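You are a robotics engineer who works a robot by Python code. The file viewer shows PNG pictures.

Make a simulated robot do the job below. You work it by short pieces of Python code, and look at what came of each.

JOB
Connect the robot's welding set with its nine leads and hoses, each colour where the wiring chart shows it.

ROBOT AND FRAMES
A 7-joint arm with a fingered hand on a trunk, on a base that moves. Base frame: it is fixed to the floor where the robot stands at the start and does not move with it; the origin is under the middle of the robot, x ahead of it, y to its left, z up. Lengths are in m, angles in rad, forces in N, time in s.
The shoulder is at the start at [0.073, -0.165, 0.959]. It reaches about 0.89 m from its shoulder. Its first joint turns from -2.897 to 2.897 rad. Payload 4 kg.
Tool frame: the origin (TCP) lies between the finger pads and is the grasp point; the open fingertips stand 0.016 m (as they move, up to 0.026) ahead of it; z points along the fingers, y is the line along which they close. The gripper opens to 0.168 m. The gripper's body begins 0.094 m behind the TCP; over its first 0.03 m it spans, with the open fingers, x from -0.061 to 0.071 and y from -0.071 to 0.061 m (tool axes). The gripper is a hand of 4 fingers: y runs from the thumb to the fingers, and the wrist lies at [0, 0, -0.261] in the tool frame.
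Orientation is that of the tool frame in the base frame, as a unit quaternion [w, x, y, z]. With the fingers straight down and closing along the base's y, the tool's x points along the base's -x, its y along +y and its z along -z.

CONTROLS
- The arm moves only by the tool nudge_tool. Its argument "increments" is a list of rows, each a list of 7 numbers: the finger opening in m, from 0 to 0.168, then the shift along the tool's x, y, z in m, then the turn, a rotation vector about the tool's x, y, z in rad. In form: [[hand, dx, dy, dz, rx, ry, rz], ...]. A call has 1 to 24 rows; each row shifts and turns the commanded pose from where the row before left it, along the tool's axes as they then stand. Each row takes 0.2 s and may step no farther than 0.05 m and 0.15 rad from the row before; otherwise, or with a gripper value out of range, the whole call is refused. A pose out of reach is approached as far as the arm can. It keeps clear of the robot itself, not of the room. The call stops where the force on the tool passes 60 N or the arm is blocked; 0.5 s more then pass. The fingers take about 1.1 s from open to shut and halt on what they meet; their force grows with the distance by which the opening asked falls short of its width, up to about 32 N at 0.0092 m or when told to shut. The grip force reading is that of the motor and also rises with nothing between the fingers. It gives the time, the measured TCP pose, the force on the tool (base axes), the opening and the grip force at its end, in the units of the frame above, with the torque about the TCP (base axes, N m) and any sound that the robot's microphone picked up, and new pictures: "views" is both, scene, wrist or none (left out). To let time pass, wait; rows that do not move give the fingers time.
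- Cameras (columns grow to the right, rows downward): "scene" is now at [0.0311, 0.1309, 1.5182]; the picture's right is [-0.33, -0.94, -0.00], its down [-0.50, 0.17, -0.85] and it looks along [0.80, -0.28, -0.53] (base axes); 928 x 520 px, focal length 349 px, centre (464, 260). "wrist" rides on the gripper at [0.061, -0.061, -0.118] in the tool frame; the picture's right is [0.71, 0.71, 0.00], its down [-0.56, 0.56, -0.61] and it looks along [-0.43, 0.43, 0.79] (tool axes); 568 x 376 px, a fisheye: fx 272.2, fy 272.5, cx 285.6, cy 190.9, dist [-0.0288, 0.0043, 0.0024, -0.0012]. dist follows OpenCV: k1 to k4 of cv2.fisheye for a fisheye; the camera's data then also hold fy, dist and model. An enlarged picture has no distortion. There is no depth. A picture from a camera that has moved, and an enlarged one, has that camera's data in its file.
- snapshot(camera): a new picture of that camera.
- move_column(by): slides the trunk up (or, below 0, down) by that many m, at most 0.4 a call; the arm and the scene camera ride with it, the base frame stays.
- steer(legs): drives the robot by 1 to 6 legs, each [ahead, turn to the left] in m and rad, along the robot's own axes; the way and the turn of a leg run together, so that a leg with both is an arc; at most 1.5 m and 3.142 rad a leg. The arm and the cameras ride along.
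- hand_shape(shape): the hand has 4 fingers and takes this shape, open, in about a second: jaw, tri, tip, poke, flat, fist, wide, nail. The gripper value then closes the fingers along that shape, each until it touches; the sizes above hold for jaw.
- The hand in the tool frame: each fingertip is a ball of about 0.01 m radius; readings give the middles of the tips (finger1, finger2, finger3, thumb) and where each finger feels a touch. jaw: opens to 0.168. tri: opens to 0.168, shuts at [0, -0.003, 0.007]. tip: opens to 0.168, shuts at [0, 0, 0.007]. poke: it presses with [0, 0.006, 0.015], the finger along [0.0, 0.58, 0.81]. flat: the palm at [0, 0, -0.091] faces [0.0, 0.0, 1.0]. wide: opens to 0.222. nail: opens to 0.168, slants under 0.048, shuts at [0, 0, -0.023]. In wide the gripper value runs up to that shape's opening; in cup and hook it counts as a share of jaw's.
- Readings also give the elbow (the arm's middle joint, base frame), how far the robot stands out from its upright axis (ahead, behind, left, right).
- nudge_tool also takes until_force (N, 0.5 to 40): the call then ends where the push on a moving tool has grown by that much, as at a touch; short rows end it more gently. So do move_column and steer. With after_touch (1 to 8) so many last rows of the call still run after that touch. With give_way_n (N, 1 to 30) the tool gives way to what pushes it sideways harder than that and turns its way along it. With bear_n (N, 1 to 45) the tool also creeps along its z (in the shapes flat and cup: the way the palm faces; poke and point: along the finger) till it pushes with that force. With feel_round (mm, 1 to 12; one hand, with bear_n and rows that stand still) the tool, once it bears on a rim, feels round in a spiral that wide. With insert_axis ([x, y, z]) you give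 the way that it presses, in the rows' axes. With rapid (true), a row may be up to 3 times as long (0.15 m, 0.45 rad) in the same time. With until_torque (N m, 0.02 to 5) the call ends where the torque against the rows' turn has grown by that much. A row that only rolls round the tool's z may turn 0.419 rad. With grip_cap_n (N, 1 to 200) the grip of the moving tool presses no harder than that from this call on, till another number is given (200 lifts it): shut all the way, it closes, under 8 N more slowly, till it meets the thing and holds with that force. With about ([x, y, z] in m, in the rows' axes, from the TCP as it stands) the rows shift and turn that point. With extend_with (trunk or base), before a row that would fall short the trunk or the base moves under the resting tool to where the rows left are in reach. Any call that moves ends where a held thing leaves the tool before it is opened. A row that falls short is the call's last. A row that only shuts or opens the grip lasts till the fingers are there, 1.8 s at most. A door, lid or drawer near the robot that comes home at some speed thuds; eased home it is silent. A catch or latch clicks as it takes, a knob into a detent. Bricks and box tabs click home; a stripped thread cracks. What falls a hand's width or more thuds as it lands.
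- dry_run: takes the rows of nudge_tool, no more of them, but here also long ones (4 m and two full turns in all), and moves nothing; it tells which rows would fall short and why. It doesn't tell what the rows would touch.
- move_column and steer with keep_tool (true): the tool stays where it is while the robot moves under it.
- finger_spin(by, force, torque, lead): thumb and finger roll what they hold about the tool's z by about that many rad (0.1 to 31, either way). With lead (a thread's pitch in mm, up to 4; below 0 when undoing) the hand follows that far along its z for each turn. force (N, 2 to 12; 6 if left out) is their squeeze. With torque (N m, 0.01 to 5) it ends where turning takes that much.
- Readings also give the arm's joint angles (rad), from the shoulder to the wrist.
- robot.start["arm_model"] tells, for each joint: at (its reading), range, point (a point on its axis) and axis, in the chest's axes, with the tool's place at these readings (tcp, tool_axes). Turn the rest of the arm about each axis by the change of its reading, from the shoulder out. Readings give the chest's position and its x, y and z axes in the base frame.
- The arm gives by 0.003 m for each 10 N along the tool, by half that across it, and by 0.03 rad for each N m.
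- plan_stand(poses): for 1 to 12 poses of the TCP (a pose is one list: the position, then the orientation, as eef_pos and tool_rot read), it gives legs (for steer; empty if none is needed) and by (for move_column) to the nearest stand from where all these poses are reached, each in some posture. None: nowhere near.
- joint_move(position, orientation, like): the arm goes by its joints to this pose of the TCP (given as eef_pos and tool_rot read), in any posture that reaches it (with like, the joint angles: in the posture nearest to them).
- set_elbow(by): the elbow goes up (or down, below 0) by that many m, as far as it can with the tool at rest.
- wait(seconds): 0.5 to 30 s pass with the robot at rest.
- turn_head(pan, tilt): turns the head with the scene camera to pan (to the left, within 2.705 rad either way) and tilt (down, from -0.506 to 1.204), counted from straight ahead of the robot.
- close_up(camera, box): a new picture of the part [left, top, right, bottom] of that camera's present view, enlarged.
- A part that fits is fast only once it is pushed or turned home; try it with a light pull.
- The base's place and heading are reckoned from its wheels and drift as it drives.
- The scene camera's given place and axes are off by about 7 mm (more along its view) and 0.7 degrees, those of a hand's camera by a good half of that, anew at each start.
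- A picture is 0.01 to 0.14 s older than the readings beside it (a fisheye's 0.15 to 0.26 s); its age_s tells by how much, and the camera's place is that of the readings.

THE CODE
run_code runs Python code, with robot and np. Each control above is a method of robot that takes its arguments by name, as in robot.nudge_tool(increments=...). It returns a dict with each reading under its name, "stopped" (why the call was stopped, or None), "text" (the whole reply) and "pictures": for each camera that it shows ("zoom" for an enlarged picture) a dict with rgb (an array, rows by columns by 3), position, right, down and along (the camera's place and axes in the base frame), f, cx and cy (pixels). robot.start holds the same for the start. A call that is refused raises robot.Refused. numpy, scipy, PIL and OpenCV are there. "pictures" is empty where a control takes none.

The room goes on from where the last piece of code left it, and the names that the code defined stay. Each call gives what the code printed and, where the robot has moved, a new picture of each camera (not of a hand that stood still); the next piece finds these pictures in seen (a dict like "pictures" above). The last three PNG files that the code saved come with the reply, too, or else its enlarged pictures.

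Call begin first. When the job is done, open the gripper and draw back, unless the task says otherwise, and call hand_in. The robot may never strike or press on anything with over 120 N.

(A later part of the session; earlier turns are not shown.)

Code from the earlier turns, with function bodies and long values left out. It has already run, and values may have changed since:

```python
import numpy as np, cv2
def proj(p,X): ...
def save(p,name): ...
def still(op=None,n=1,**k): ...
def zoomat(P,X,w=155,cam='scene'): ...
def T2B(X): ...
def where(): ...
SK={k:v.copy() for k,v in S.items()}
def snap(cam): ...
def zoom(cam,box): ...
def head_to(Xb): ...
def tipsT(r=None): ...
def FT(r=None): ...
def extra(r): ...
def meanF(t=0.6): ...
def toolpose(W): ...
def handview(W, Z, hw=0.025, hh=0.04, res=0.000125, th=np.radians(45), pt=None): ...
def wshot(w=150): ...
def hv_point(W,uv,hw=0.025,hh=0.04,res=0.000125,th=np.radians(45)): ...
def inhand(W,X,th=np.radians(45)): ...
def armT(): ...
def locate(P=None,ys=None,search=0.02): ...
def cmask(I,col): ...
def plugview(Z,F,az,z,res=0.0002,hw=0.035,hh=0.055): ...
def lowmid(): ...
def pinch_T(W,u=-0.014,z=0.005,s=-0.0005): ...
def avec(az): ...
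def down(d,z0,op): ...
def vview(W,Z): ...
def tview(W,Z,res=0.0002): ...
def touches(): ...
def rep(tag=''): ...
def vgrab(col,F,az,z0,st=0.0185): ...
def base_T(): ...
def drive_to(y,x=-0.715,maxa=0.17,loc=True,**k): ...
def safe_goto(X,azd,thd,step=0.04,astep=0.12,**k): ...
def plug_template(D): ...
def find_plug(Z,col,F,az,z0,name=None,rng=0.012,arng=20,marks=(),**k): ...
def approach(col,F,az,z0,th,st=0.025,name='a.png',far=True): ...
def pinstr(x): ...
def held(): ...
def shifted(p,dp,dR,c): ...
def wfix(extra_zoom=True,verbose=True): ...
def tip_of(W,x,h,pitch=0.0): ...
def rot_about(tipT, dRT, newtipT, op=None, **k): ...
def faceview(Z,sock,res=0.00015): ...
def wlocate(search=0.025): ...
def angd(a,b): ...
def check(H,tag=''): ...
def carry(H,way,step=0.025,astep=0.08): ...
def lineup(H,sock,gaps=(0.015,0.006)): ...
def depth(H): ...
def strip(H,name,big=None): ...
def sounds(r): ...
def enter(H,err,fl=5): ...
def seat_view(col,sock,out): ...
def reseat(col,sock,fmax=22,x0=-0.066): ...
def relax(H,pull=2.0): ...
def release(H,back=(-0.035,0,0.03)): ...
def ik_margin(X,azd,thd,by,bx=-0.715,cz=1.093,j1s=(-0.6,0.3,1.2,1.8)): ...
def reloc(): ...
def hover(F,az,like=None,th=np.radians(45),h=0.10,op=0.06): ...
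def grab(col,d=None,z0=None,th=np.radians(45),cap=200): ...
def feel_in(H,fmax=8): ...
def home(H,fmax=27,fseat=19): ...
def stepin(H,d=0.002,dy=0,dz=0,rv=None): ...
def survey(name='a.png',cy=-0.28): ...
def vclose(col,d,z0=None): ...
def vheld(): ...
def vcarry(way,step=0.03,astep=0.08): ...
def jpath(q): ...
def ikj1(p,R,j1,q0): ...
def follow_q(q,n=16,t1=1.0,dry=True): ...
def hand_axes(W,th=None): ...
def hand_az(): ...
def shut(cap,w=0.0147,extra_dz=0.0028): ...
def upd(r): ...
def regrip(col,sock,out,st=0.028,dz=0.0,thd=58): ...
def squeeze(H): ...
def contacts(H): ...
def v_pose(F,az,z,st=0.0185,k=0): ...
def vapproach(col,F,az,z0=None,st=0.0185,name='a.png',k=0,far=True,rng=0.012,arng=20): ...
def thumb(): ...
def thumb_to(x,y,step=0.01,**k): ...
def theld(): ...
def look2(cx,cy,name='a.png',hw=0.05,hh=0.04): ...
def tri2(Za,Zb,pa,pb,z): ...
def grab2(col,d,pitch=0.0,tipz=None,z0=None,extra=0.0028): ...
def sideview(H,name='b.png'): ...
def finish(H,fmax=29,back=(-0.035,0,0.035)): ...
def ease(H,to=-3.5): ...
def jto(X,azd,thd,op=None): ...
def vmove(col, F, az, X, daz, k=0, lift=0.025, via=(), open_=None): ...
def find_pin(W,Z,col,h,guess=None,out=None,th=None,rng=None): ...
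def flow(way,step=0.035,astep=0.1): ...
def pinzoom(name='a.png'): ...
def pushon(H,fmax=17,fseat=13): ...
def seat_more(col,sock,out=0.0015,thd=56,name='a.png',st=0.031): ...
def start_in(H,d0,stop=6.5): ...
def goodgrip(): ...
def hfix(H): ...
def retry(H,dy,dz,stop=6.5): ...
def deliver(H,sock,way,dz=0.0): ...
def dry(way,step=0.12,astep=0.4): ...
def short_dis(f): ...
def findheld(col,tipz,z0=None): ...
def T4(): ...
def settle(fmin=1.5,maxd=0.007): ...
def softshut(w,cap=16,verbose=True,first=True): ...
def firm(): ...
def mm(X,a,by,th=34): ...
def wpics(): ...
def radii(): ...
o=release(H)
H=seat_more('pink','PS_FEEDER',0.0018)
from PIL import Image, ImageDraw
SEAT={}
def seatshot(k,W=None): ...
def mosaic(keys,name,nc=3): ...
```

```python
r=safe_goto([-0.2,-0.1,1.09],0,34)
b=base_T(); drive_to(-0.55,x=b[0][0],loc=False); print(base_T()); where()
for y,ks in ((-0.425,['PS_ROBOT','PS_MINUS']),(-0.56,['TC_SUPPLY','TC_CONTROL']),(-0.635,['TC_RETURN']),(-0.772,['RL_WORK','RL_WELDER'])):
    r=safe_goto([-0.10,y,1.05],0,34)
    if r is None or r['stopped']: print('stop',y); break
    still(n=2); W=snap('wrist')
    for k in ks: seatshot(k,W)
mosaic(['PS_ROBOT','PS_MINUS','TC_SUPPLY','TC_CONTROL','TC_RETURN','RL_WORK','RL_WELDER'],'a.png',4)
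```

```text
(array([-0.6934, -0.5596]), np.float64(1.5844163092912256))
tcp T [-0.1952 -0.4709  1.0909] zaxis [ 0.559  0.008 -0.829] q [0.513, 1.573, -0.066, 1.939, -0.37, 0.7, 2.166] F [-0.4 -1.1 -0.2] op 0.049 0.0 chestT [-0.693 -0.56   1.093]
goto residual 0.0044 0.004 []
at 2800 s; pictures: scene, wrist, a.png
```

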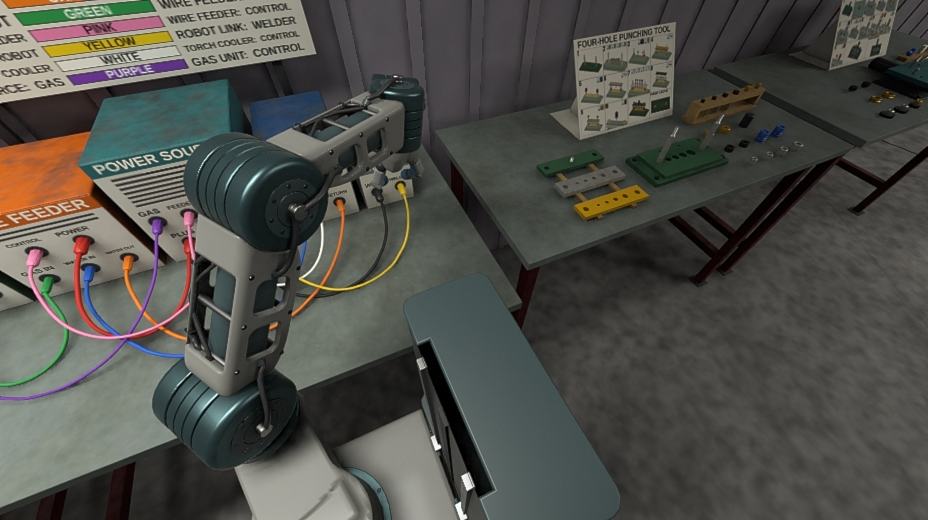

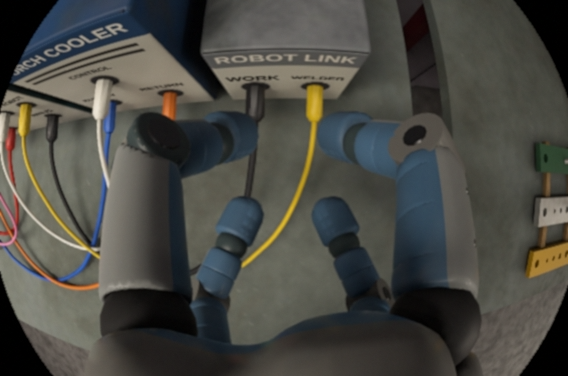

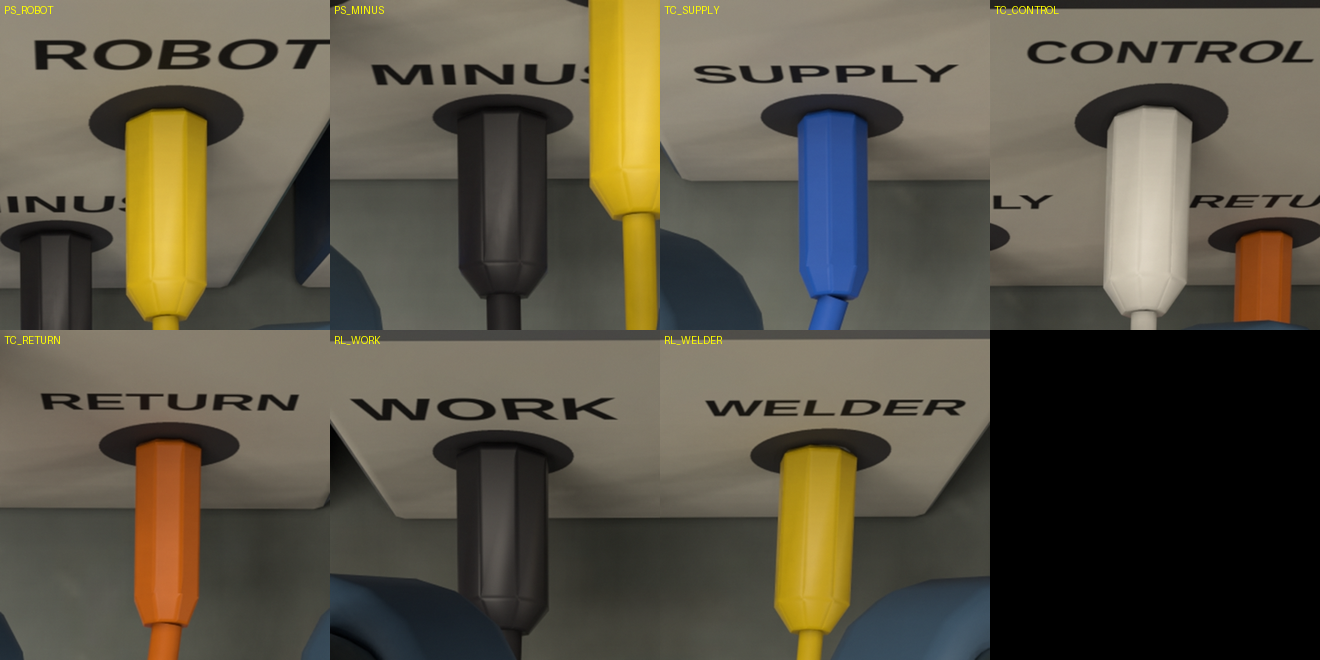

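```python
r=safe_goto([-0.088,-0.805,0.97],0,34,op=0.05)
still(n=2); W=snap('wrist'); 
X=T2B(SK['RL_WELDER']+np.array([-0.012,0,0])); uv=np.array(proj(W,X)).ravel()
Z=zoom('wrist',[int(uv[0]-48),int(uv[1]-40),int(uv[0]+48),int(uv[1]+56)]); save(Z,'a.png')
```

```text
at 2801 s; pictures: scene, wrist, a.png
```

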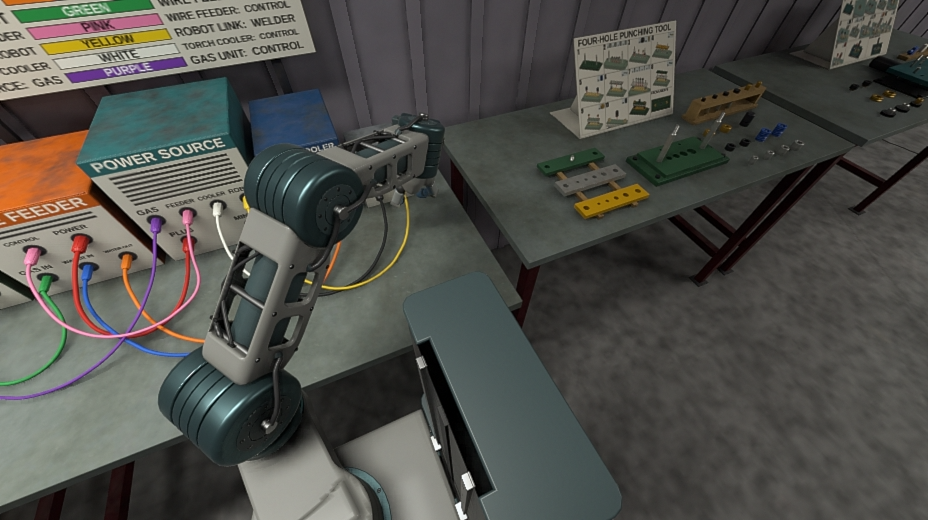

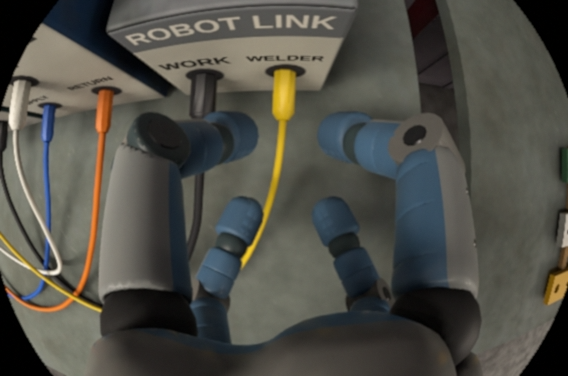

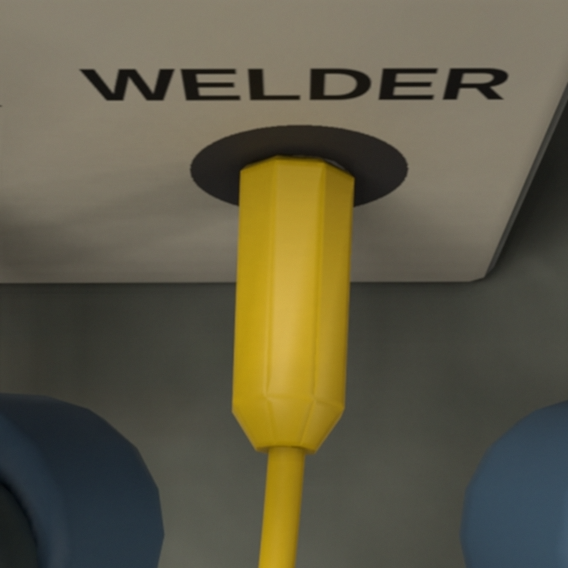

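```python
r=safe_goto([-0.16,-0.80,1.06],0,34,op=0.06)
r=safe_goto([-0.33,-0.72,1.15],0,30,op=0.09)
upd(robot.wait(seconds=3))
where()
head_to(T2B([0.15,-0.28,1.15]))
P=snap('scene'); save(P,'a.png')
Z=zoomat(P,T2B([0.25,-0.25,1.42]),w=420); save(Z,'b.png')
```

```text
tcp T [-0.3303 -0.7175  1.1516] zaxis [ 0.5    0.001 -0.866] q [2.231, 0.716, -0.464, 2.026, -1.382, 1.047, 2.382] F [-0.7  0.7 -0.5] op 0.0893 0.0 chestT [-0.694 -0.559  1.09 ]
at 2810 s; pictures: scene, wrist, a.png, b.png
```

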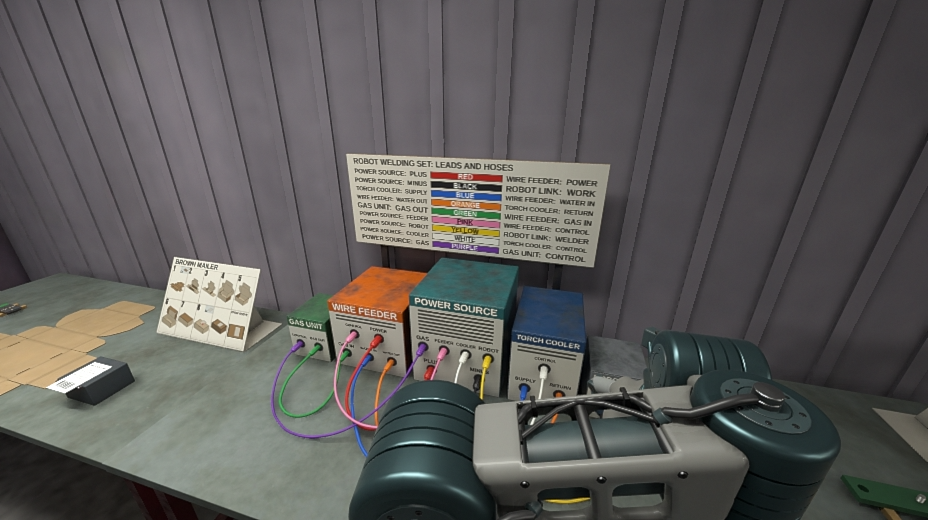

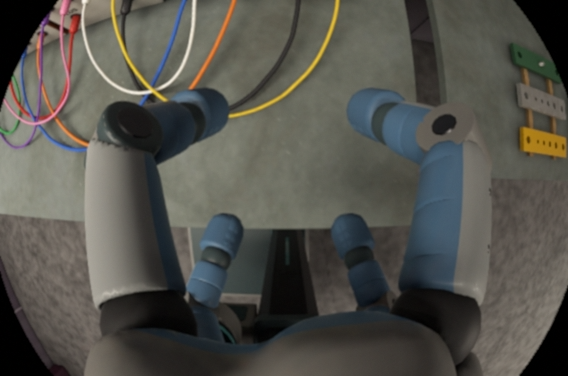

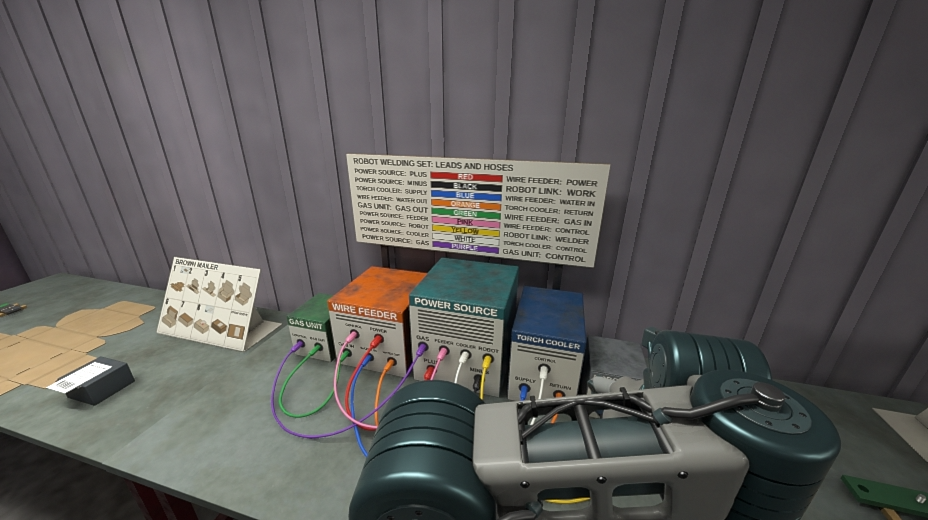

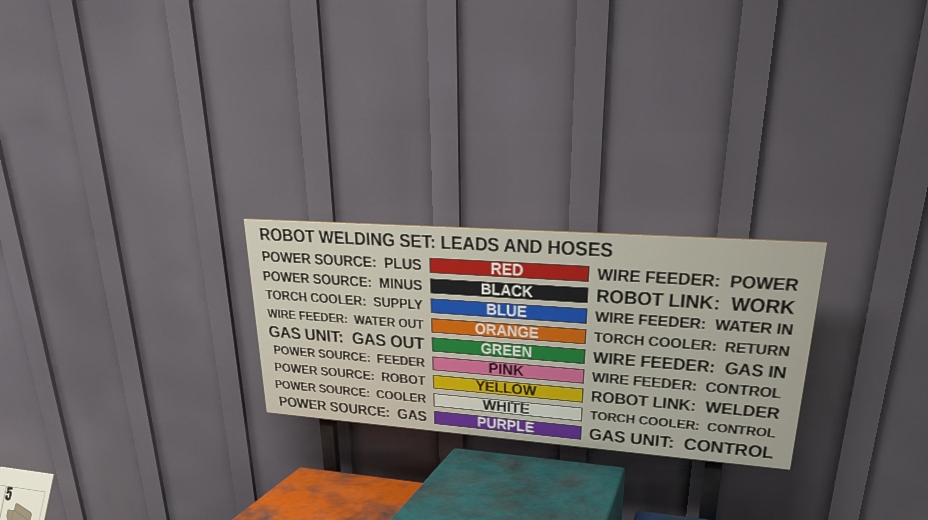

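Request:
hand_in()

```text
Handed in.
```

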